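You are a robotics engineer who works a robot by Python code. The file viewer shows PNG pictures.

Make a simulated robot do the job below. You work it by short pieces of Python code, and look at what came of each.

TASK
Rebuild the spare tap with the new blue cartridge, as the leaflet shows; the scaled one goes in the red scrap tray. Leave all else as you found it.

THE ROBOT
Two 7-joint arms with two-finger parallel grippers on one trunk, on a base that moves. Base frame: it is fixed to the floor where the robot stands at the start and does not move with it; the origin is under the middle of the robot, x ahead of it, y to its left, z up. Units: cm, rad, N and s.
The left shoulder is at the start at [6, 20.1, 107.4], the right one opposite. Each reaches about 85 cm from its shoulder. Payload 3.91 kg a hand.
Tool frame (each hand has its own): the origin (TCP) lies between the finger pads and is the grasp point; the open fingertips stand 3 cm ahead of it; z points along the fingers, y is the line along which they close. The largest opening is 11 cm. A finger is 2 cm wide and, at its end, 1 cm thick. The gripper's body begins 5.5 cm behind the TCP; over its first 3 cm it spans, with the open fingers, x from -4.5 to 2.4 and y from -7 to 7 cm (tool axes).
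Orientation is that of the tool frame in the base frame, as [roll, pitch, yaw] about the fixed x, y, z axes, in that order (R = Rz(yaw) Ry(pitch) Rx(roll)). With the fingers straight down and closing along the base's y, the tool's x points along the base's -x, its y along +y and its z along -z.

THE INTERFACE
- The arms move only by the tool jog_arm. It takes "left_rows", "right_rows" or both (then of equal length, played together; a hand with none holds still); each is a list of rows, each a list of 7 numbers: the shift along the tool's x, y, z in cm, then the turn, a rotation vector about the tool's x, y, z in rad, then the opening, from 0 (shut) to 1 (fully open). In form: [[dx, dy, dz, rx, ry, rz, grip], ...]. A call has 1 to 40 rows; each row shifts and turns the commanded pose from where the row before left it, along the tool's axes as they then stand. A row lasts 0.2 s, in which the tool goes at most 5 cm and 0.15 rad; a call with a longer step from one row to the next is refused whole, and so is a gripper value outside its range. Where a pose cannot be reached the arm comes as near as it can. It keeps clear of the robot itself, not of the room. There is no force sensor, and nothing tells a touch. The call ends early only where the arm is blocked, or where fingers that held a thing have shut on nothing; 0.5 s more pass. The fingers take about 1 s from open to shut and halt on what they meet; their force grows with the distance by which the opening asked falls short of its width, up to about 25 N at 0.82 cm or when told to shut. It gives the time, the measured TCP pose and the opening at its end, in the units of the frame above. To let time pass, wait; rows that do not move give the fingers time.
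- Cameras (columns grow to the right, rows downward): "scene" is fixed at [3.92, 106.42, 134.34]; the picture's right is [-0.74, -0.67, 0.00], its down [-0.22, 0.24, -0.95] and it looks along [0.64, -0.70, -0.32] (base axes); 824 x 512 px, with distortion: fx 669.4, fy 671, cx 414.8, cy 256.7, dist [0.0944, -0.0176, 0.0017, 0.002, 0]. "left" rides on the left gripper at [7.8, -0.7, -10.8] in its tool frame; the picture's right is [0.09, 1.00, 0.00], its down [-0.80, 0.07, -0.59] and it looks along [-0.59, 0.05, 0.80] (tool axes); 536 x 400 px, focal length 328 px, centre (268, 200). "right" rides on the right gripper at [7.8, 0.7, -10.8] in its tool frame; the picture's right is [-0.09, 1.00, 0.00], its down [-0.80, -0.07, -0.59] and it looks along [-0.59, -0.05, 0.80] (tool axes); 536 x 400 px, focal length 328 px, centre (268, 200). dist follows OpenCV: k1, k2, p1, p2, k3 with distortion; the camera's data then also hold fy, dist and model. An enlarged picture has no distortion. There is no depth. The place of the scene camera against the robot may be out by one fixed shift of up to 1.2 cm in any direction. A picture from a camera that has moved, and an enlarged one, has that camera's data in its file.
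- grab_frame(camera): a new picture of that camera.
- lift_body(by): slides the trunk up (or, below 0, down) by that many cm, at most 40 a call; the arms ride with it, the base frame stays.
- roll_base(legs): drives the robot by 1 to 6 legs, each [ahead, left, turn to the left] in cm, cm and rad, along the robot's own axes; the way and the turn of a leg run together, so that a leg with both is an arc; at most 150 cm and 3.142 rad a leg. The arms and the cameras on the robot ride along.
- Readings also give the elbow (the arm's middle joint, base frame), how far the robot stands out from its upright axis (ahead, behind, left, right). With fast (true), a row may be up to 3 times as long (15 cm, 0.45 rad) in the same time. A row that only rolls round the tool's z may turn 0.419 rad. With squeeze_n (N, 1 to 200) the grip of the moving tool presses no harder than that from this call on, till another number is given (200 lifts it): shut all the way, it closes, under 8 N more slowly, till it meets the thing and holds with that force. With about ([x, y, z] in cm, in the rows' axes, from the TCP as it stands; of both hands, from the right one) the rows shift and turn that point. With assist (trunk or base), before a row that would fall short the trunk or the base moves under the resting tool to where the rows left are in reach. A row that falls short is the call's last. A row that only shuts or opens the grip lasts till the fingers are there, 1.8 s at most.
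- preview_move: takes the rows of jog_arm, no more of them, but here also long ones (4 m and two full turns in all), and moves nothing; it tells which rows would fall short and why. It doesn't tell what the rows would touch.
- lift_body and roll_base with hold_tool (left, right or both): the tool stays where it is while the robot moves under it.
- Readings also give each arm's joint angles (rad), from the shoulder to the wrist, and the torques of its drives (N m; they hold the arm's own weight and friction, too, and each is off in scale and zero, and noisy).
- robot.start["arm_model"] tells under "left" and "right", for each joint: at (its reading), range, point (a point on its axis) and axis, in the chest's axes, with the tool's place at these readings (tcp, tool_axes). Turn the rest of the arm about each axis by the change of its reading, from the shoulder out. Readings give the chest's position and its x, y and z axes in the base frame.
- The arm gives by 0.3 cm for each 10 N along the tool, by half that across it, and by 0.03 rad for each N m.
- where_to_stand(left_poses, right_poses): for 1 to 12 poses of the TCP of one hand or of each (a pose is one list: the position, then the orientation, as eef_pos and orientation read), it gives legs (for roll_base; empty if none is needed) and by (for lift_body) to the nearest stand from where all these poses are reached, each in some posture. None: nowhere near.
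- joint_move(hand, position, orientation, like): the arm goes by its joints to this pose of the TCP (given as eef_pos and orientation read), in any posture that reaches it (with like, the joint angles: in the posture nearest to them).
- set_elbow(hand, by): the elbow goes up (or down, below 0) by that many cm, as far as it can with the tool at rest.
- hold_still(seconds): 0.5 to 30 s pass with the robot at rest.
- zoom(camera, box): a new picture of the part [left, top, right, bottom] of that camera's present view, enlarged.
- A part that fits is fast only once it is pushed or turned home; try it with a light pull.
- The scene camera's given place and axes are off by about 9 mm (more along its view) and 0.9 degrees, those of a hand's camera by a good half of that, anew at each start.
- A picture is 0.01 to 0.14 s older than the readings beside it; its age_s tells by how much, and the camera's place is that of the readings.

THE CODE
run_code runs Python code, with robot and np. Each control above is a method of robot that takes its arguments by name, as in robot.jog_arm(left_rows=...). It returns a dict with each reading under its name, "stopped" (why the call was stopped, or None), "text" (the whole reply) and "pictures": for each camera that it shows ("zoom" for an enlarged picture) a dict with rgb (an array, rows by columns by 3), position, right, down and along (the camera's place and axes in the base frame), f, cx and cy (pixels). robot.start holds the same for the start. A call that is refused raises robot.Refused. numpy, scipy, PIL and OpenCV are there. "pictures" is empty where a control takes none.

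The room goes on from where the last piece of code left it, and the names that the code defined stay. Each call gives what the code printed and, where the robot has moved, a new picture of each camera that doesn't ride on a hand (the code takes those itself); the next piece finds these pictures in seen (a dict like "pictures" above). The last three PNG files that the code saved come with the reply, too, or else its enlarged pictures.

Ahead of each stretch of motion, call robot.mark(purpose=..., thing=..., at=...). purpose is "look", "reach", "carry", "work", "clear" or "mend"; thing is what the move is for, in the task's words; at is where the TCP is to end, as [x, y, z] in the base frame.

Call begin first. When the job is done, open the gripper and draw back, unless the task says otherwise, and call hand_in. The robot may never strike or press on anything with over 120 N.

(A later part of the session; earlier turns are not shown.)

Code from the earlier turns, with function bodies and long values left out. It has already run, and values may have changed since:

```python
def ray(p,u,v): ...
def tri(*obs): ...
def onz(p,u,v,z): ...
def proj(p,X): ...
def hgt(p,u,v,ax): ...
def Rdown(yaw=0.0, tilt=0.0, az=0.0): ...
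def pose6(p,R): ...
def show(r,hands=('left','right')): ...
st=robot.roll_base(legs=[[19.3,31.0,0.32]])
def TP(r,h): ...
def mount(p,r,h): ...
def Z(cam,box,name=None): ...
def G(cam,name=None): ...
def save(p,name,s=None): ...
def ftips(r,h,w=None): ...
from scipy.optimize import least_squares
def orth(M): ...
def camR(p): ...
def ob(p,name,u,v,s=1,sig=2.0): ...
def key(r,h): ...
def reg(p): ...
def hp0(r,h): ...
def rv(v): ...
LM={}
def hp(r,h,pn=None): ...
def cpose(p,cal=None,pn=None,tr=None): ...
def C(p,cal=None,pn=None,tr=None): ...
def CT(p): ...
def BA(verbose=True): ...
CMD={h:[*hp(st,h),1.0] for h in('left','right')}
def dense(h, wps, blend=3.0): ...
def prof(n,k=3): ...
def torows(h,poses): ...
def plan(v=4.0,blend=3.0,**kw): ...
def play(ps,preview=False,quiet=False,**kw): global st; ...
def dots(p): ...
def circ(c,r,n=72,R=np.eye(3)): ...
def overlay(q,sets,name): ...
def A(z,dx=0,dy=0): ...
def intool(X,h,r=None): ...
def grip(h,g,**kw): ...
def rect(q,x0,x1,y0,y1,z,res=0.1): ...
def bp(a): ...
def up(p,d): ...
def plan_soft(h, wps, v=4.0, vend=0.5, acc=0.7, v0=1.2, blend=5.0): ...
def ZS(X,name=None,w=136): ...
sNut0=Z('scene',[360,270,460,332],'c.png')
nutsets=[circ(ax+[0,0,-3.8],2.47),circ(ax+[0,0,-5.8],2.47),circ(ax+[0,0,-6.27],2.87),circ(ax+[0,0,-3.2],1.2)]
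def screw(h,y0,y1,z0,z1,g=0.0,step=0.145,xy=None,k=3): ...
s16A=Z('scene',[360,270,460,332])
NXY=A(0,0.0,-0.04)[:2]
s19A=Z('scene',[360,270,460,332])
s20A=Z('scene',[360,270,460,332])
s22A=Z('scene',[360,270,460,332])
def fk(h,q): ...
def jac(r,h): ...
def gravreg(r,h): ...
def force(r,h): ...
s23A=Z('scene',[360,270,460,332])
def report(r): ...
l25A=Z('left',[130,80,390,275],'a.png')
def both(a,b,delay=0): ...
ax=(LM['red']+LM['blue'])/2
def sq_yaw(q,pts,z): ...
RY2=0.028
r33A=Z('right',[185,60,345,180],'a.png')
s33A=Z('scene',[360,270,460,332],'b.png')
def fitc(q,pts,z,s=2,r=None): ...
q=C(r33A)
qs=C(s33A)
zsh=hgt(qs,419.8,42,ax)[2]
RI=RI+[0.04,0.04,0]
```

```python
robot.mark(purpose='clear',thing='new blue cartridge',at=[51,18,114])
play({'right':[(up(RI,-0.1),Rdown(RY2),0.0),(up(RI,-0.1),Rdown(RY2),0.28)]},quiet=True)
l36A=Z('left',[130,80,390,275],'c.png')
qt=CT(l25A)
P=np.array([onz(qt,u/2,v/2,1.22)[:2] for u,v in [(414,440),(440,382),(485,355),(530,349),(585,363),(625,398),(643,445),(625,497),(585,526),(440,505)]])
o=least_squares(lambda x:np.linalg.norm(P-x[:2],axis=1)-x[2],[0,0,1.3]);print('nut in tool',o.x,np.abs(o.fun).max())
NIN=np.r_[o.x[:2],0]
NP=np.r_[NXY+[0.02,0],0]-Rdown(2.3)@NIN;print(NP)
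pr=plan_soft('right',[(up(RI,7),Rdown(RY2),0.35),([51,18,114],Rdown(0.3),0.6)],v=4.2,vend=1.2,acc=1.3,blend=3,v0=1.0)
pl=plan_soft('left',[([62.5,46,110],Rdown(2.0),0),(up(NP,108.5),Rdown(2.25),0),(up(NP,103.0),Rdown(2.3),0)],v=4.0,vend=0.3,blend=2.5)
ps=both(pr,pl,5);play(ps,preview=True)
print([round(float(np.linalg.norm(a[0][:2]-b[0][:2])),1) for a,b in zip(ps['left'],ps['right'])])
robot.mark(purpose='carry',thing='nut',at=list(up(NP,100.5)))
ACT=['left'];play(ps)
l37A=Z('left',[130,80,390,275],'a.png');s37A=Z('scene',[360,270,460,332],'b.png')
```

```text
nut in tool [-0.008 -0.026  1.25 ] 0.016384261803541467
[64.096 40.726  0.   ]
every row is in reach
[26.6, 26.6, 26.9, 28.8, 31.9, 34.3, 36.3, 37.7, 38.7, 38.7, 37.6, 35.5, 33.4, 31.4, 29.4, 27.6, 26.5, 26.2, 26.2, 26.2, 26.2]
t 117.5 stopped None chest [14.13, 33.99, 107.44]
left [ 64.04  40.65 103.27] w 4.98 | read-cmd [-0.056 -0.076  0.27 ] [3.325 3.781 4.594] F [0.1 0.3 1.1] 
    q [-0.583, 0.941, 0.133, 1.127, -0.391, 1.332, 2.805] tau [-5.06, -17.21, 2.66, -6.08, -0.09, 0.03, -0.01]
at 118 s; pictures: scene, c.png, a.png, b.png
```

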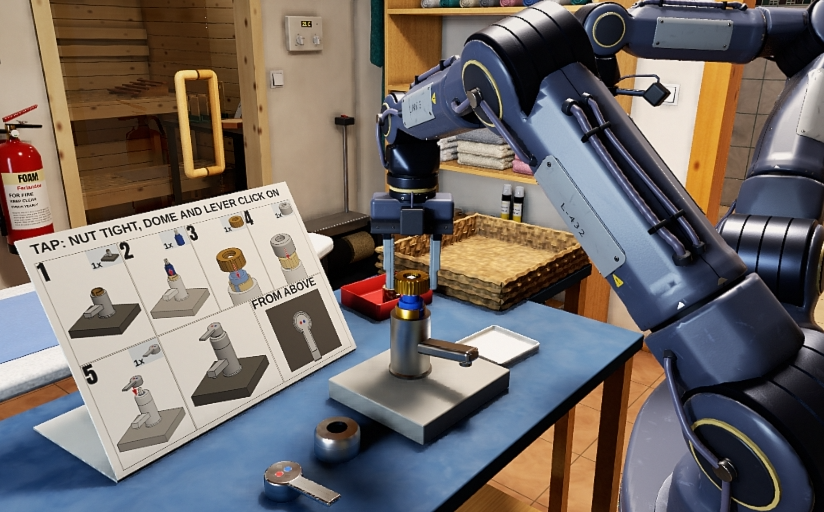

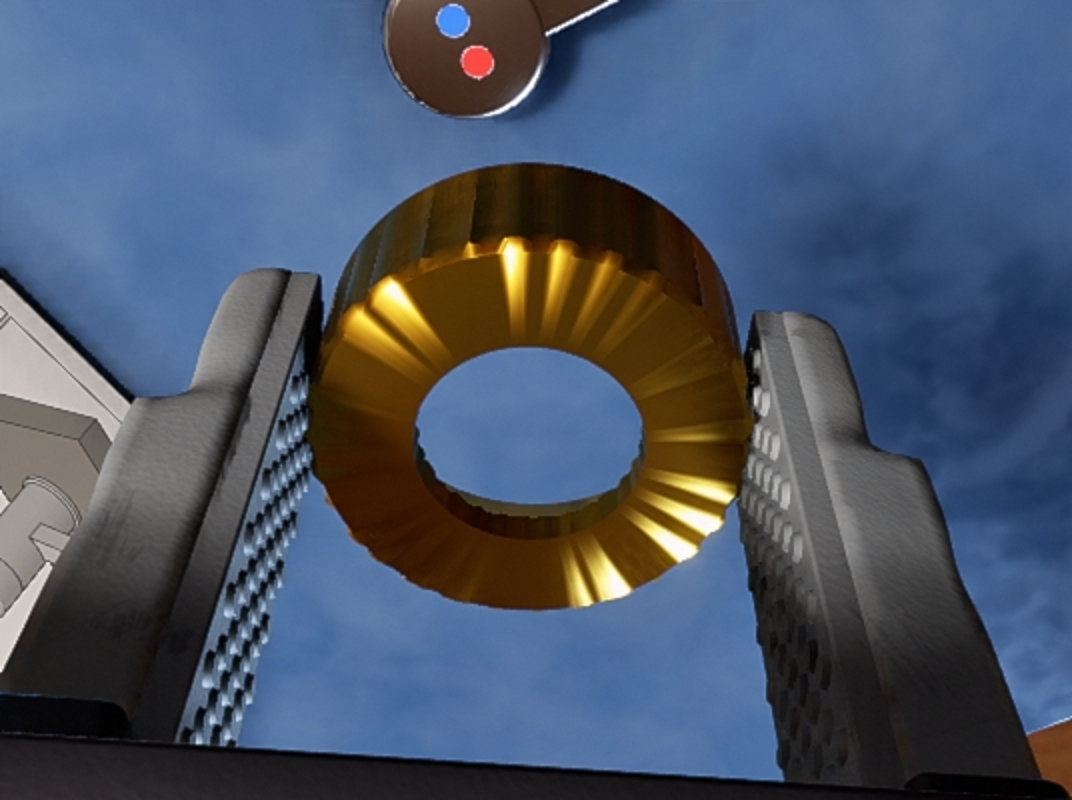

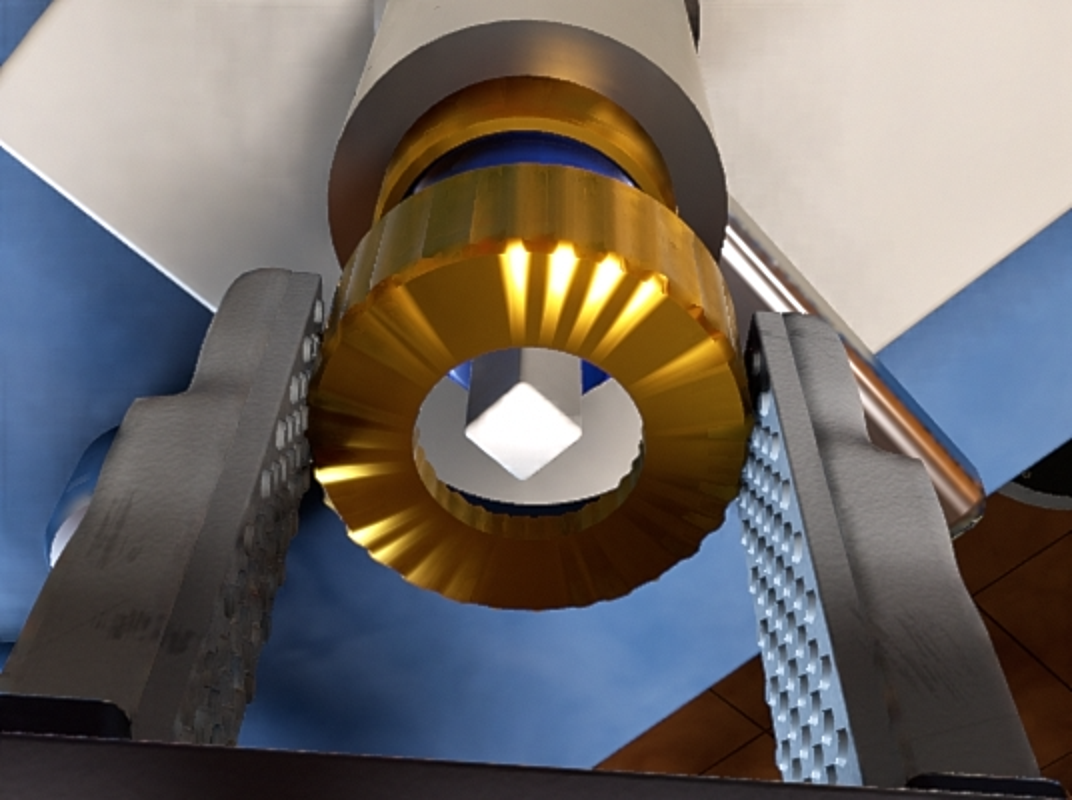

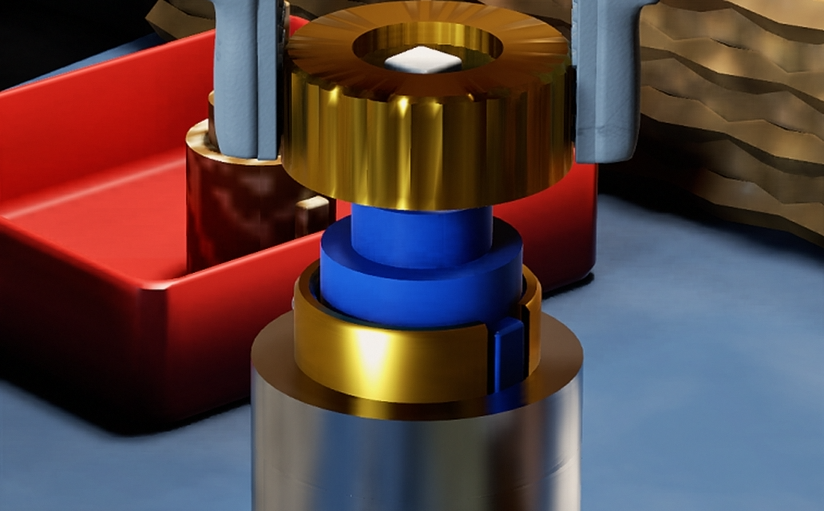

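```python
q=C(l37A);qs=C(s37A);t,R=hp(st,'left');print(t)
nutc=t+R@np.r_[NIN[:2],1.22];uv=proj(q,nutc)
print('nut',nutc,tri((q,*uv),(qs,427.5,47.5)))
print('stem',tri((q,523.5/2,431/2),(qs,423,60)))
print('body',fitc(q,[(328,190),(345,120),(400,58),(470,25),(530,19),(600,32),(670,78),(715,145),(728,215)],96.15))
print('scene',hgt(qs,427.5,47.5,ax),hgt(qs,423,60,ax),hgt(qs,417.5,355,ax))
```

```text
[ 63.972  40.664 103.16 ]
nut [ 63.98   40.692 101.94 ] (array([ 63.934,  40.72 , 101.866]), [0.01, 0.01])
stem (array([ 64.025,  40.719, 101.614]), [0.0, 0.0])
body (array([64.05 , 40.813,  2.87 ]), np.float64(0.018))
scene [ 63.952  40.681 101.851] [ 64.008  40.733 101.623] [64.065 40.785 96.131]
at 118 s; pictures: none, as the robot has not moved
```

```python
NP=NP+[0.09,0.06,0]
play(plan(v=0.5,blend=0.2,left=[(up(NP,102.3),Rdown(2.3),0),(up(NP,100.2),Rdown(2.3),0)]))
l38A=Z('left',[130,80,390,275],'a.png');s38A=Z('scene',[360,270,460,332]);overlay(C(s38A),nutsets,'b.png')
```

```text
t 119.3 stopped None chest [14.14, 33.99, 107.45]
left [ 64.08  40.72 100.53] w 4.92 | read-cmd [-0.106 -0.066  0.33 ] [5.605 4.235 4.591] F [-1.  -1.6 -2.8] 
    q [-0.574, 0.965, 0.12, 1.164, -0.398, 1.265, 2.81] tau [-5.17, -15.11, 2.8, -4.86, 0.4, 0.02, -0.04]
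at 119 s; pictures: scene, a.png, b.png
```

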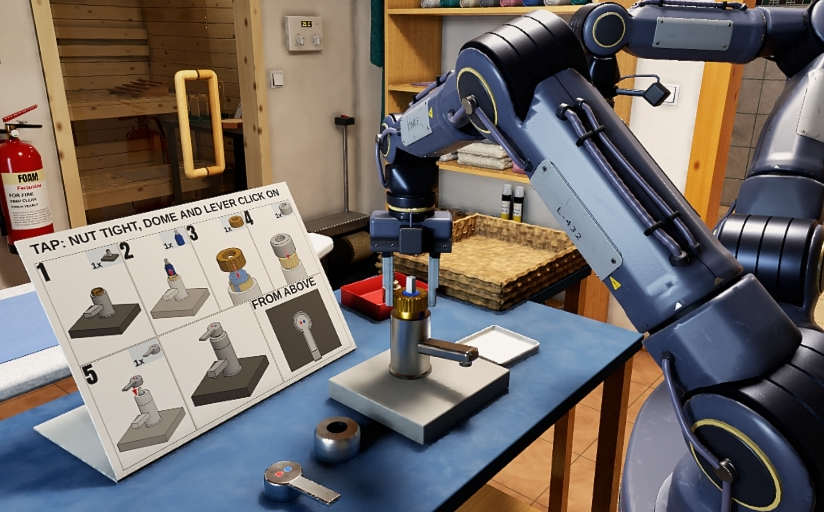

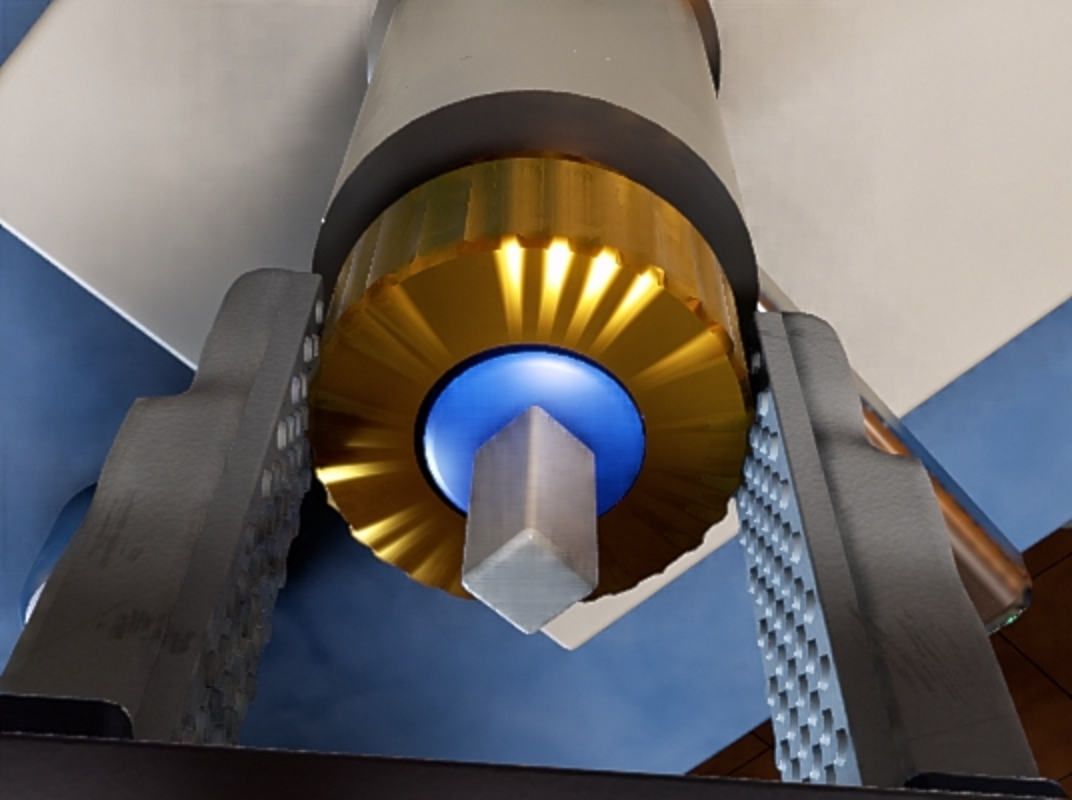

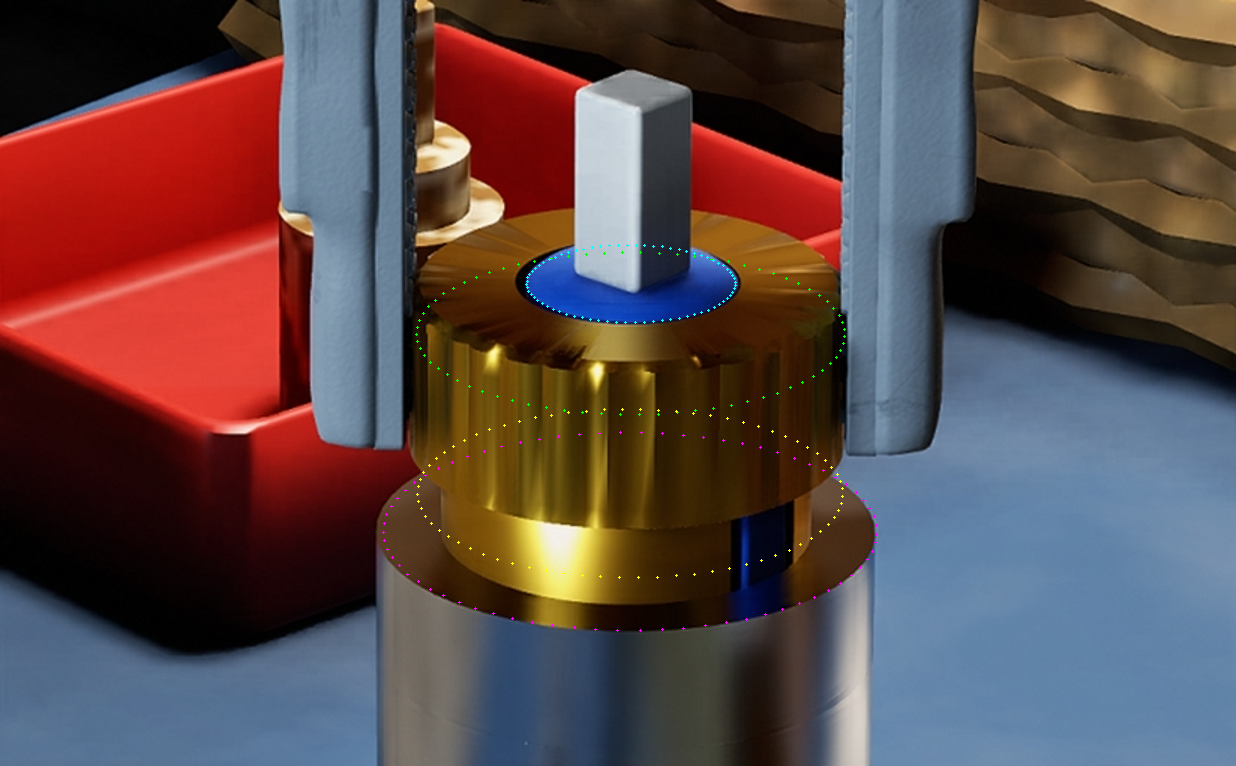

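```python
def stroke(h,y0,y1,p_mid,p_end,g,step=0.28):
    s=np.sign(y1-y0);p0=CMD[h][0];p_mid=np.array(p_mid,float);p_end=np.array(p_end,float)
    out=[((p0+p_mid)/2,Rdown(y0+s*0.08),g),(p_mid,Rdown(y0+s*0.225),g)]
    a,b=y0+s*0.225,y1-s*0.225;n=int(np.ceil(abs(b-a)/step))
    out+=[(p_mid,Rdown(y),g) for y in np.linspace(a,b,n+1)[1:]]
    return {h:out+[((p_mid+p_end)/2,Rdown(y1-s*0.08),g),(p_end,Rdown(y1),g)]}
def nutedge(p):
    # row of the nut's lower front edge in the enlarged scene picture
    im=p['rgb'].astype(float).sum(2)[335:398,400:440].mean(1);d=np.abs(np.diff(im));i=int(np.argmax(d));w=d[max(i-1,0):i+2]
    return 336+max(i-1,0)+(w*np.arange(len(w))).sum()/w.sum()
print([round(nutedge(p),1) for p in(sNut0,s16A,s19A,s20A,s22A,s23A,s38A)])
NXY2=np.array([64.15,40.78])
robot.mark(purpose='work',thing='nut',at=[64.1,40.8,99.9])
play(stroke('left',2.3,-3.6,np.r_[NXY2,100.08],np.r_[NXY2,100.12],0.0,step=0.24))
l39A=Z('left',[130,80,390,275],'a.png');s39A=Z('scene',[360,270,460,332]);overlay(C(s39A),nutsets,'b.png');print(nutedge(s39A))
```

```text
[np.float64(385.1), np.float64(377.0), np.float64(370.0), np.float64(366.2), np.float64(359.9), np.float64(356.2), np.float64(353.1)]
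t 125.1 stopped None chest [14.16, 33.99, 107.49]
left [ 64.07  40.74 100.2 ] w 4.85 | read-cmd [-0.08 -0.04  0.08] [ 0.549 -4.735 -2.587] F [-3.2  1.  -1.9] 
    q [-0.154, 1.21, 1.049, 1.18, -1.161, 1.587, -2.749] tau [-5.35, -16.41, 5.23, -1.21, 0.31, 0.57, -0.02]
362.80785459266474
at 125 s; pictures: scene, a.png, b.png
```

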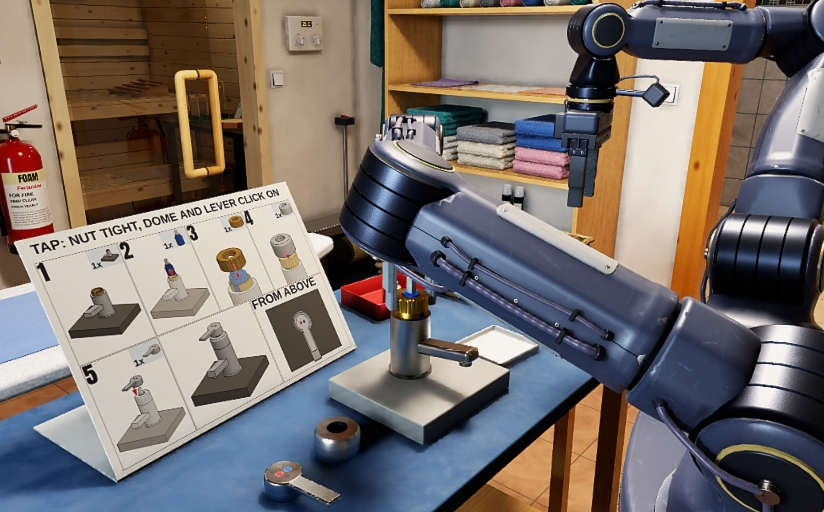

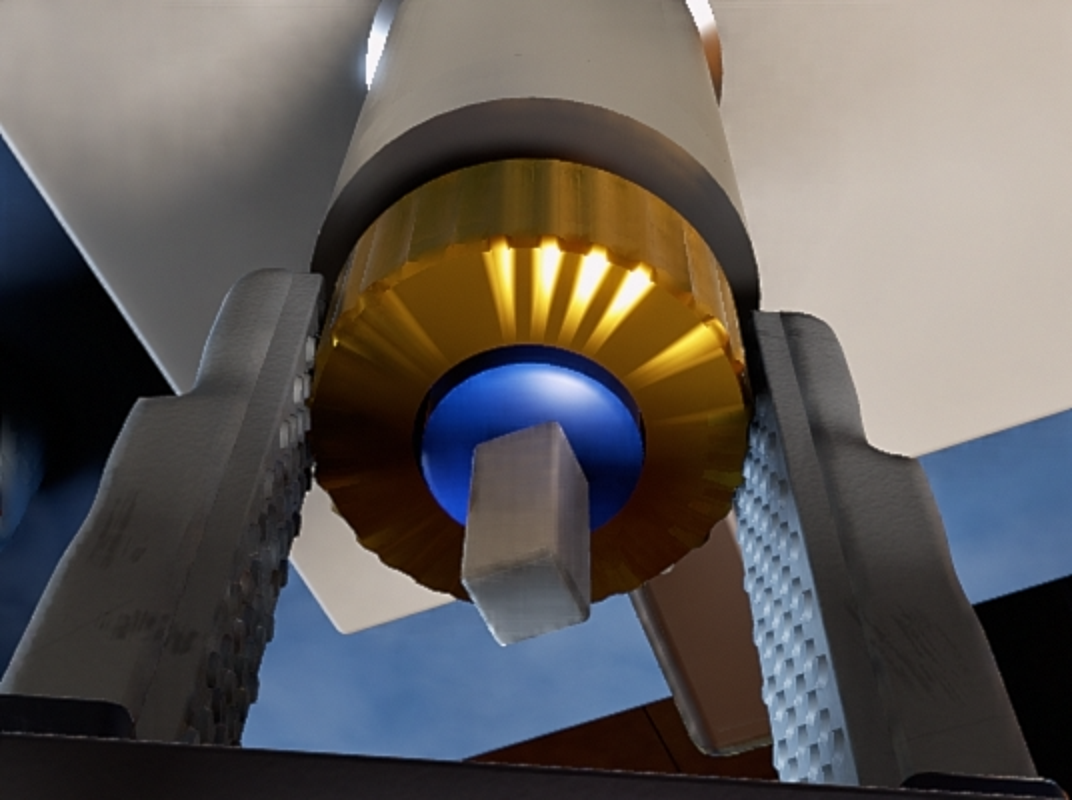

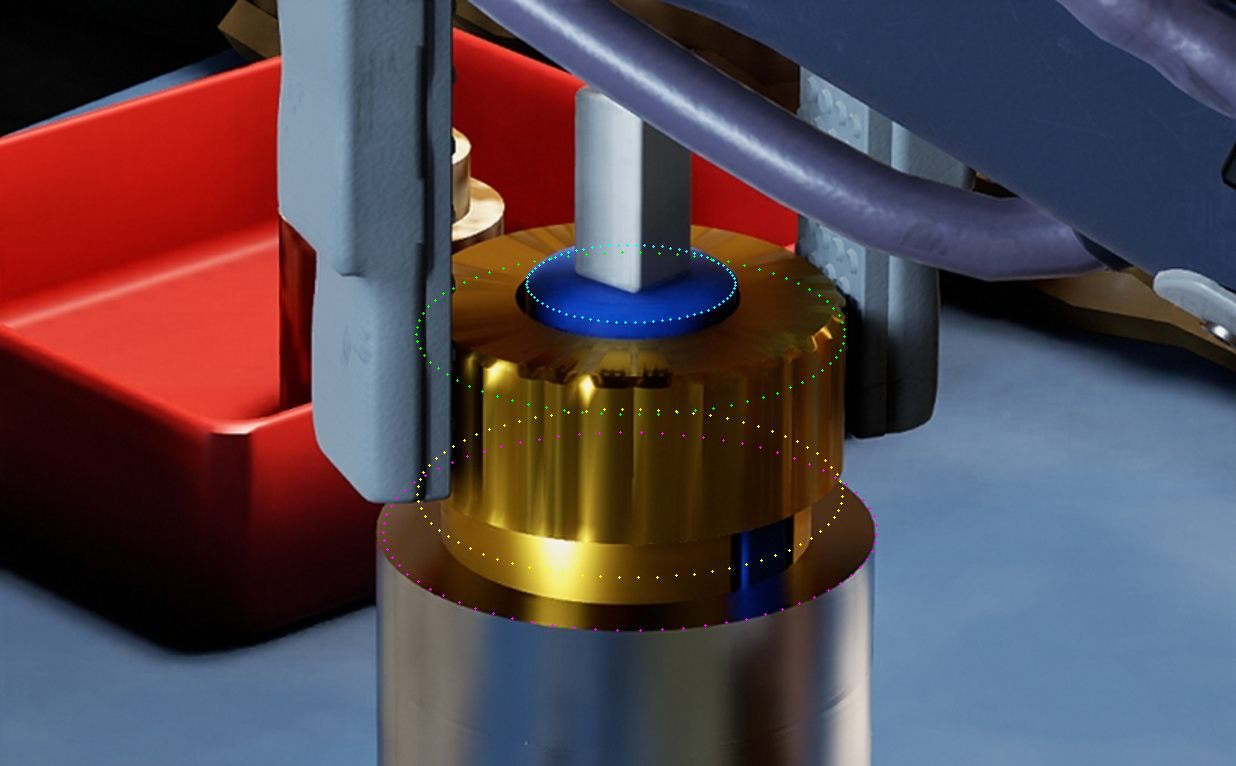

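```python
NXY2=np.array([64.16,40.77]);y=-3.6
for z in (100.03,99.87):
    grip('left',0.58,quiet=True)
    play(stroke('left',y,2.3,np.r_[NXY2,z+0.05],np.r_[NXY2,z],0.58,step=0.4),quiet=True)
    grip('left',0.0)
    y=-3.1
    play(stroke('left',2.3,y,np.r_[NXY2,z-0.08],np.r_[NXY2,z-0.08],0.0,step=0.26))
    s40A=Z('scene',[360,270,460,332]);print('edge',nutedge(s40A))
l40A=Z('left',[130,80,390,275],'a.png');overlay(C(s40A),nutsets,'b.png')
```

```text
t 131.1 stopped None chest [14.14, 34.0, 107.43]
left [ 64.12  40.9  100.17] w 5.0 | read-cmd [-0.04  0.13  0.14] [ 4.711  0.728 -1.413] F [-0.4 -2.4 -0.1] 
    q [-0.569, 0.965, 0.127, 1.178, -0.408, 1.25, 2.813] tau [-5.8, -16.96, 3.5, -5.26, 0.46, -0.21, -0.04]
t 136.3 stopped None chest [14.15, 34.03, 107.48]
left [ 63.95  40.65 100.12] w 5.0 | read-cmd [-0.21 -0.12  0.17] [-0.552 -1.023 -2.593] F [-0.3 -1.9  1.1] 
    q [-0.168, 1.192, 1.0, 1.182, -1.121, 1.559, -2.262] tau [-6.69, -16.93, 7.06, -2.45, 0.25, -0.24, -0.01]
edge 371.91923076923075
t 142.0 stopped None chest [14.28, 33.89, 107.53]
left [64.05 40.81 99.99] w 4.99 | read-cmd [-0.11  0.04  0.12] [ 0.395 -0.441  2.593] F [-2.5  0.6  0.2] 
    q [-0.567, 0.969, 0.126, 1.18, -0.403, 1.243, 2.813] tau [-5.29, -17.19, 2.67, -4.48, 0.1, 0.46, 0.03]
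t 147.2 stopped None chest [14.18, 33.94, 107.56]
left [64.15 40.82 99.76] w 4.99 | read-cmd [-0.01  0.05 -0.03] [ 1.706 -2.937 -6.59 ] F [-3.7  0.8  3.7] 
    q [-0.161, 1.199, 1.012, 1.187, -1.136, 1.56, -2.258] tau [-6.36, -18.08, 7.07, -2.31, 0.41, 0.64, 0.0]
edge 381.62047661076787
at 147 s; pictures: scene, a.png, b.png
```

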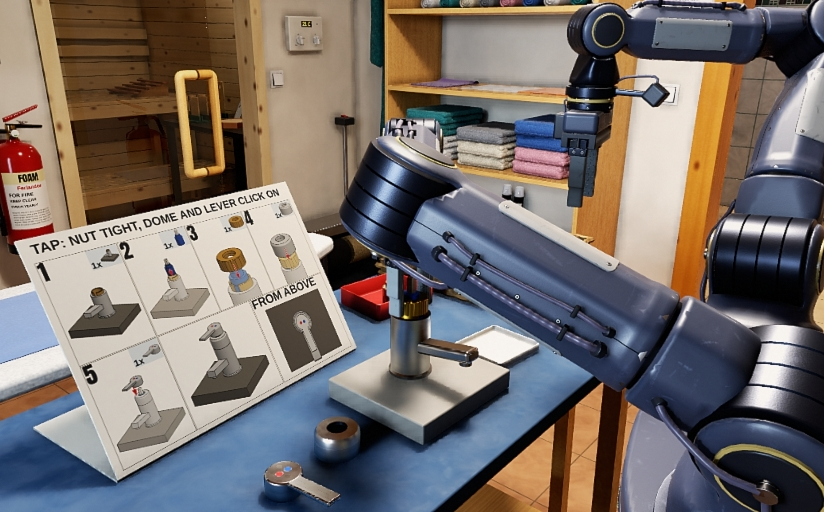

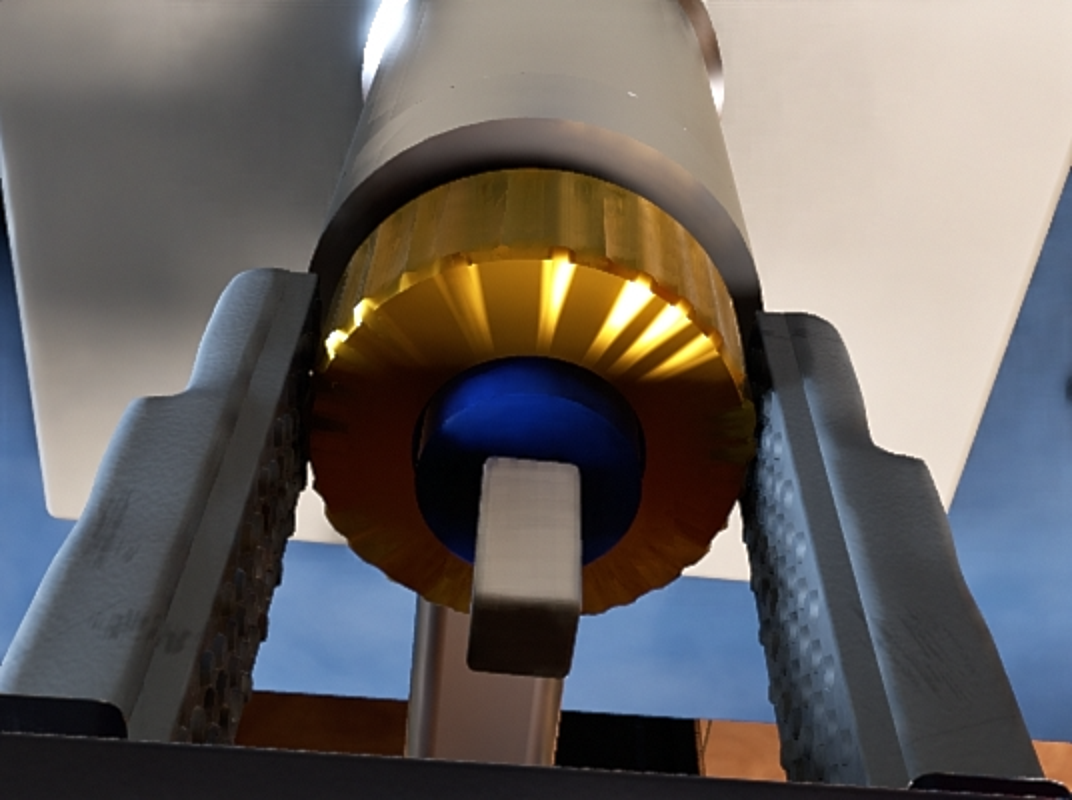

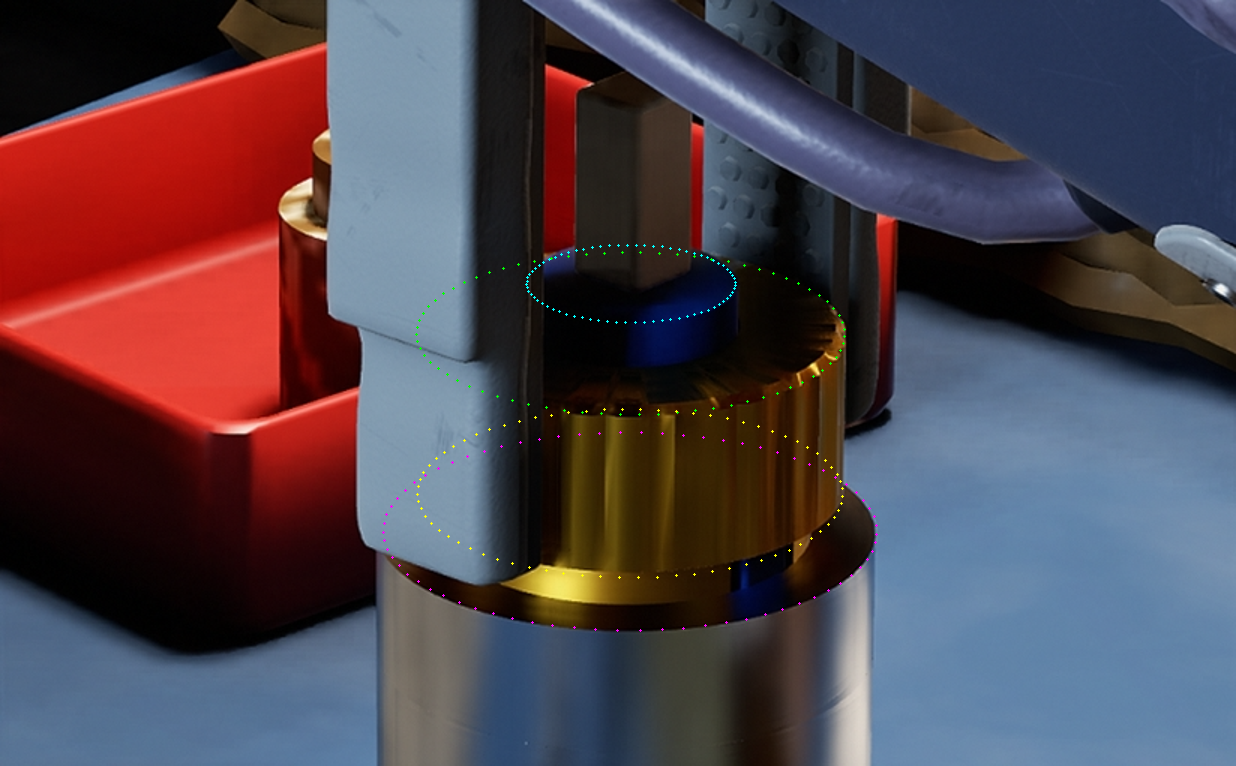

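```python
z=99.85
grip('left',0.58,quiet=True)
play(stroke('left',y,1.6,np.r_[NXY2,z],np.r_[NXY2,z],0.58,step=0.4),quiet=True)
grip('left',0.0)
l41A=Z('left',[130,80,390,275],'c.png')
y=-0.62
play(screw('left',1.6,y,z,z-0.1,xy=NXY2))
s42A=Z('scene',[360,270,460,332]);print('edge',nutedge(s42A))
l42A=Z('left',[130,80,390,275],'a.png');overlay(C(s42A),nutsets,'b.png')
```

```text
t 152.7 stopped None chest [14.16, 33.88, 107.39]
left [ 63.98  40.78 100.08] w 4.98 | read-cmd [-0.18  0.01  0.23] [4.98  0.742 1.594] F [-1.6 -1.  -2. ] 
    q [-0.49, 0.983, 0.272, 1.175, -0.525, 1.281, 2.178] tau [-5.76, -14.95, 3.48, -4.86, 0.31, 0.22, -0.03]
t 156.7 stopped None chest [14.18, 33.9, 107.47]
left [64.17 40.69 99.89] w 4.98 | read-cmd [ 0.01 -0.08  0.14] [ 4.667  0.35  -1.598] F [-1.  -1.9 -2. ] 
    q [-0.29, 1.075, 0.686, 1.178, -0.866, 1.412, 0.124] tau [-6.32, -15.15, 5.53, -3.5, 0.37, -0.07, -0.1]
edge 384.9749687108886
at 157 s; pictures: scene, c.png, a.png, b.png
```

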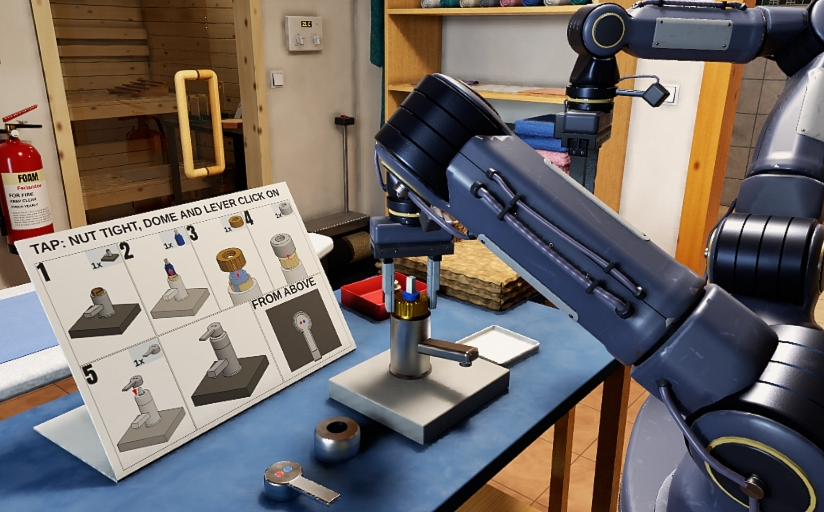

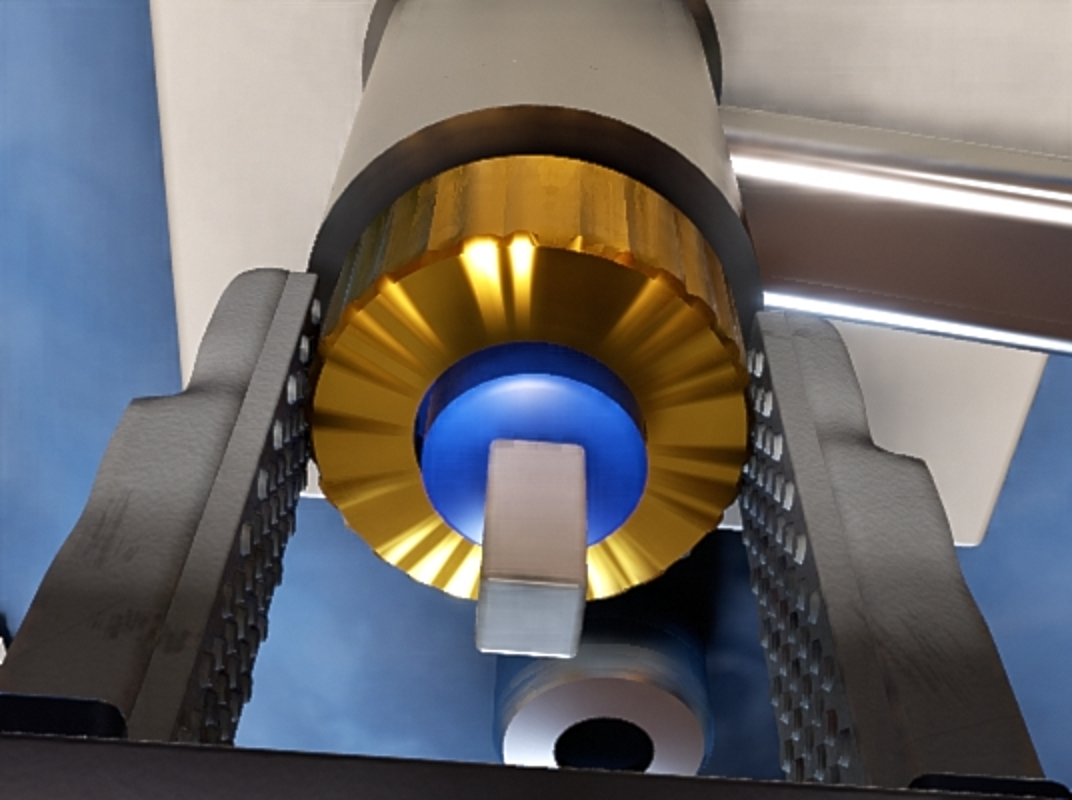

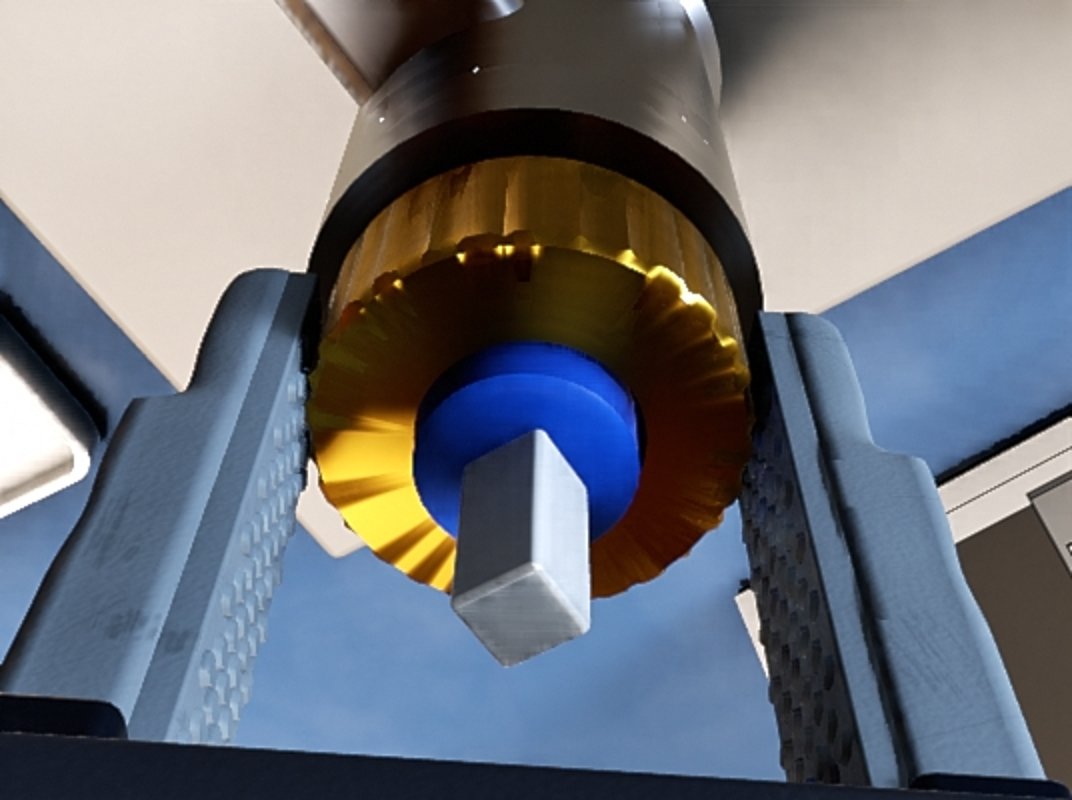

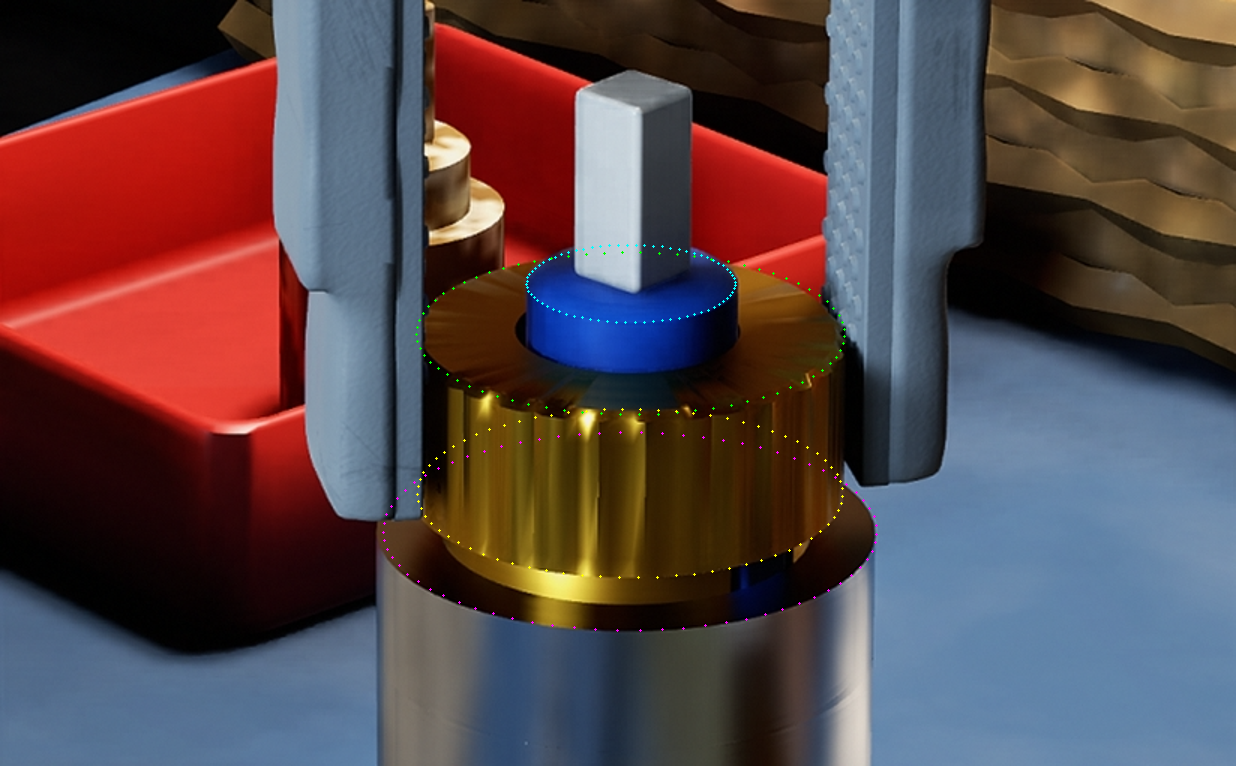

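```python
for i in range(5):
    play(screw('left',y,y-0.16,z-0.1,z-0.1,xy=NXY2,step=0.09));y-=0.16
    s43A=Z('scene',[360,270,460,332]);print('edge',nutedge(s43A),y)
    if st['left_joint torques'][6]<-0.3: break
l43A=Z('left',[130,80,390,275],'a.png');overlay(C(s43A),nutsets,'b.png')
s43=Z('scene',[320,250,560,450]);overlay(C(s43),[np.array([LM[k] for k in('pFL','pFR','pBL','pBR')])],'c.png')
```

```text
t 157.4 stopped None chest [14.13, 33.9, 107.46]
left [64.17 40.69 99.88] w 4.98 | read-cmd [ 0.01 -0.08  0.13] [ 2.567 -2.513 10.407] F [-2.5  0.4 -2.7] 
    q [-0.281, 1.079, 0.705, 1.182, -0.88, 1.417, -0.017] tau [-5.41, -15.42, 4.88, -2.39, 0.21, 0.45, -0.36]
edge 385.10138248847926 -0.78
at 157 s; pictures: scene, a.png, b.png, c.png
```

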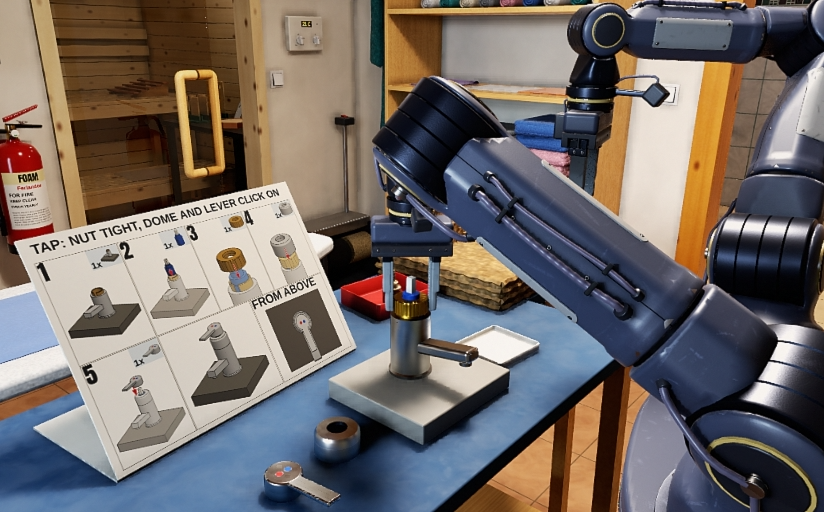

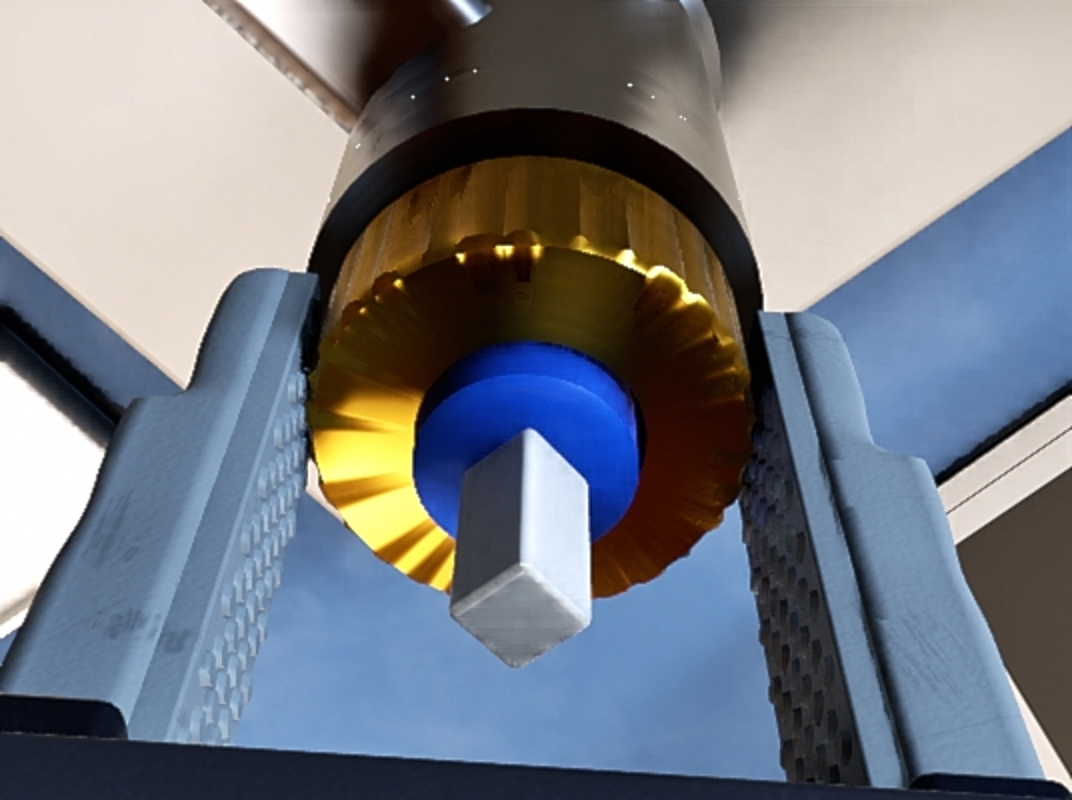

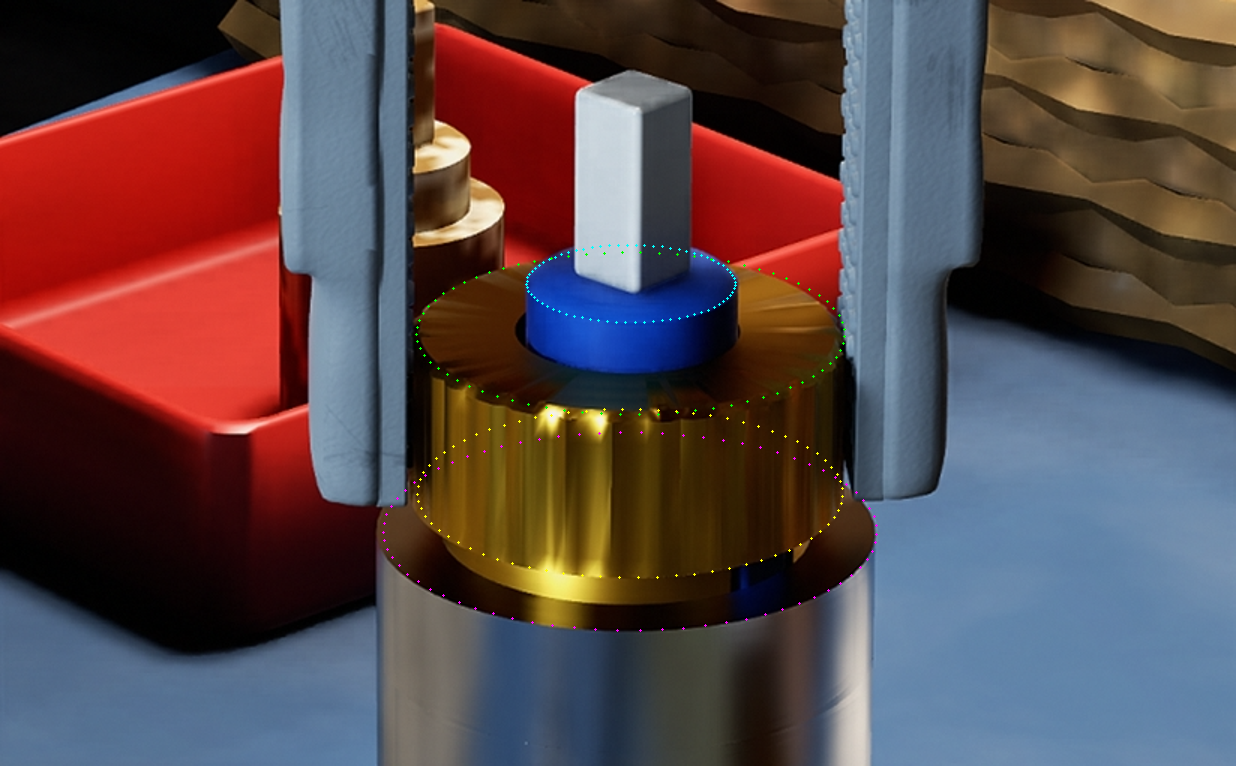

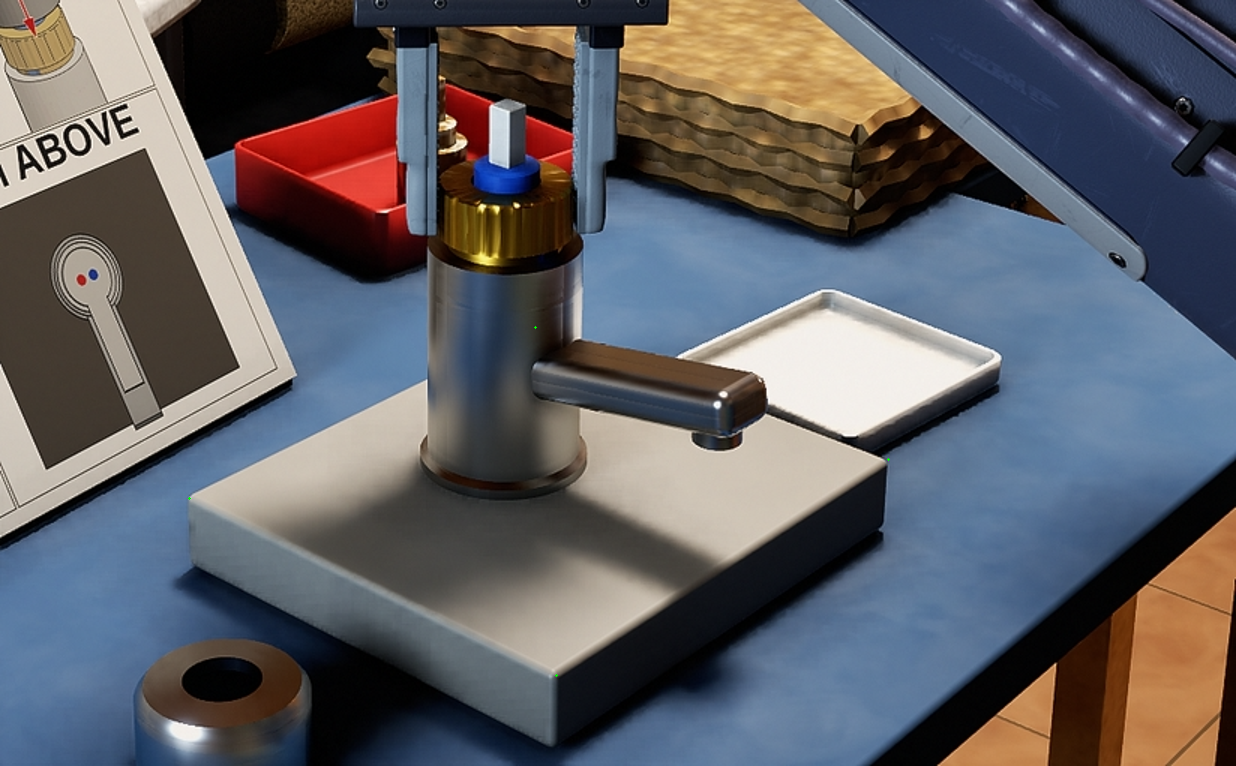

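```python
play(screw('left',y,y-0.08,z-0.1,z-0.1,xy=NXY2,step=0.045));y-=0.08
s44A=Z('scene',[360,270,460,332]);print('edge',nutedge(s44A),y)
l44A=Z('left',[130,80,390,275],'a.png');overlay(C(s44A),nutsets,'b.png')
s44=Z('scene',[320,250,560,450]);overlay(C(s44),[np.array([LM[k] for k in('pFL','pFR','pBL','pBR')])],'c.png')
```

```text
t 158.1 stopped None chest [14.11, 33.92, 107.46]
left [64.05 40.71 99.91] w 4.98 | read-cmd [-0.11 -0.06  0.16] [ 3.965  0.021 14.403] F [-1.8 -0.5 -2.7] 
    q [-0.276, 1.08, 0.714, 1.185, -0.887, 1.419, -0.091] tau [-5.83, -15.62, 5.27, -1.96, 0.21, 0.21, -0.45]
edge 383.11021505376345 -0.86
at 158 s; pictures: scene, a.png, b.png, c.png
```

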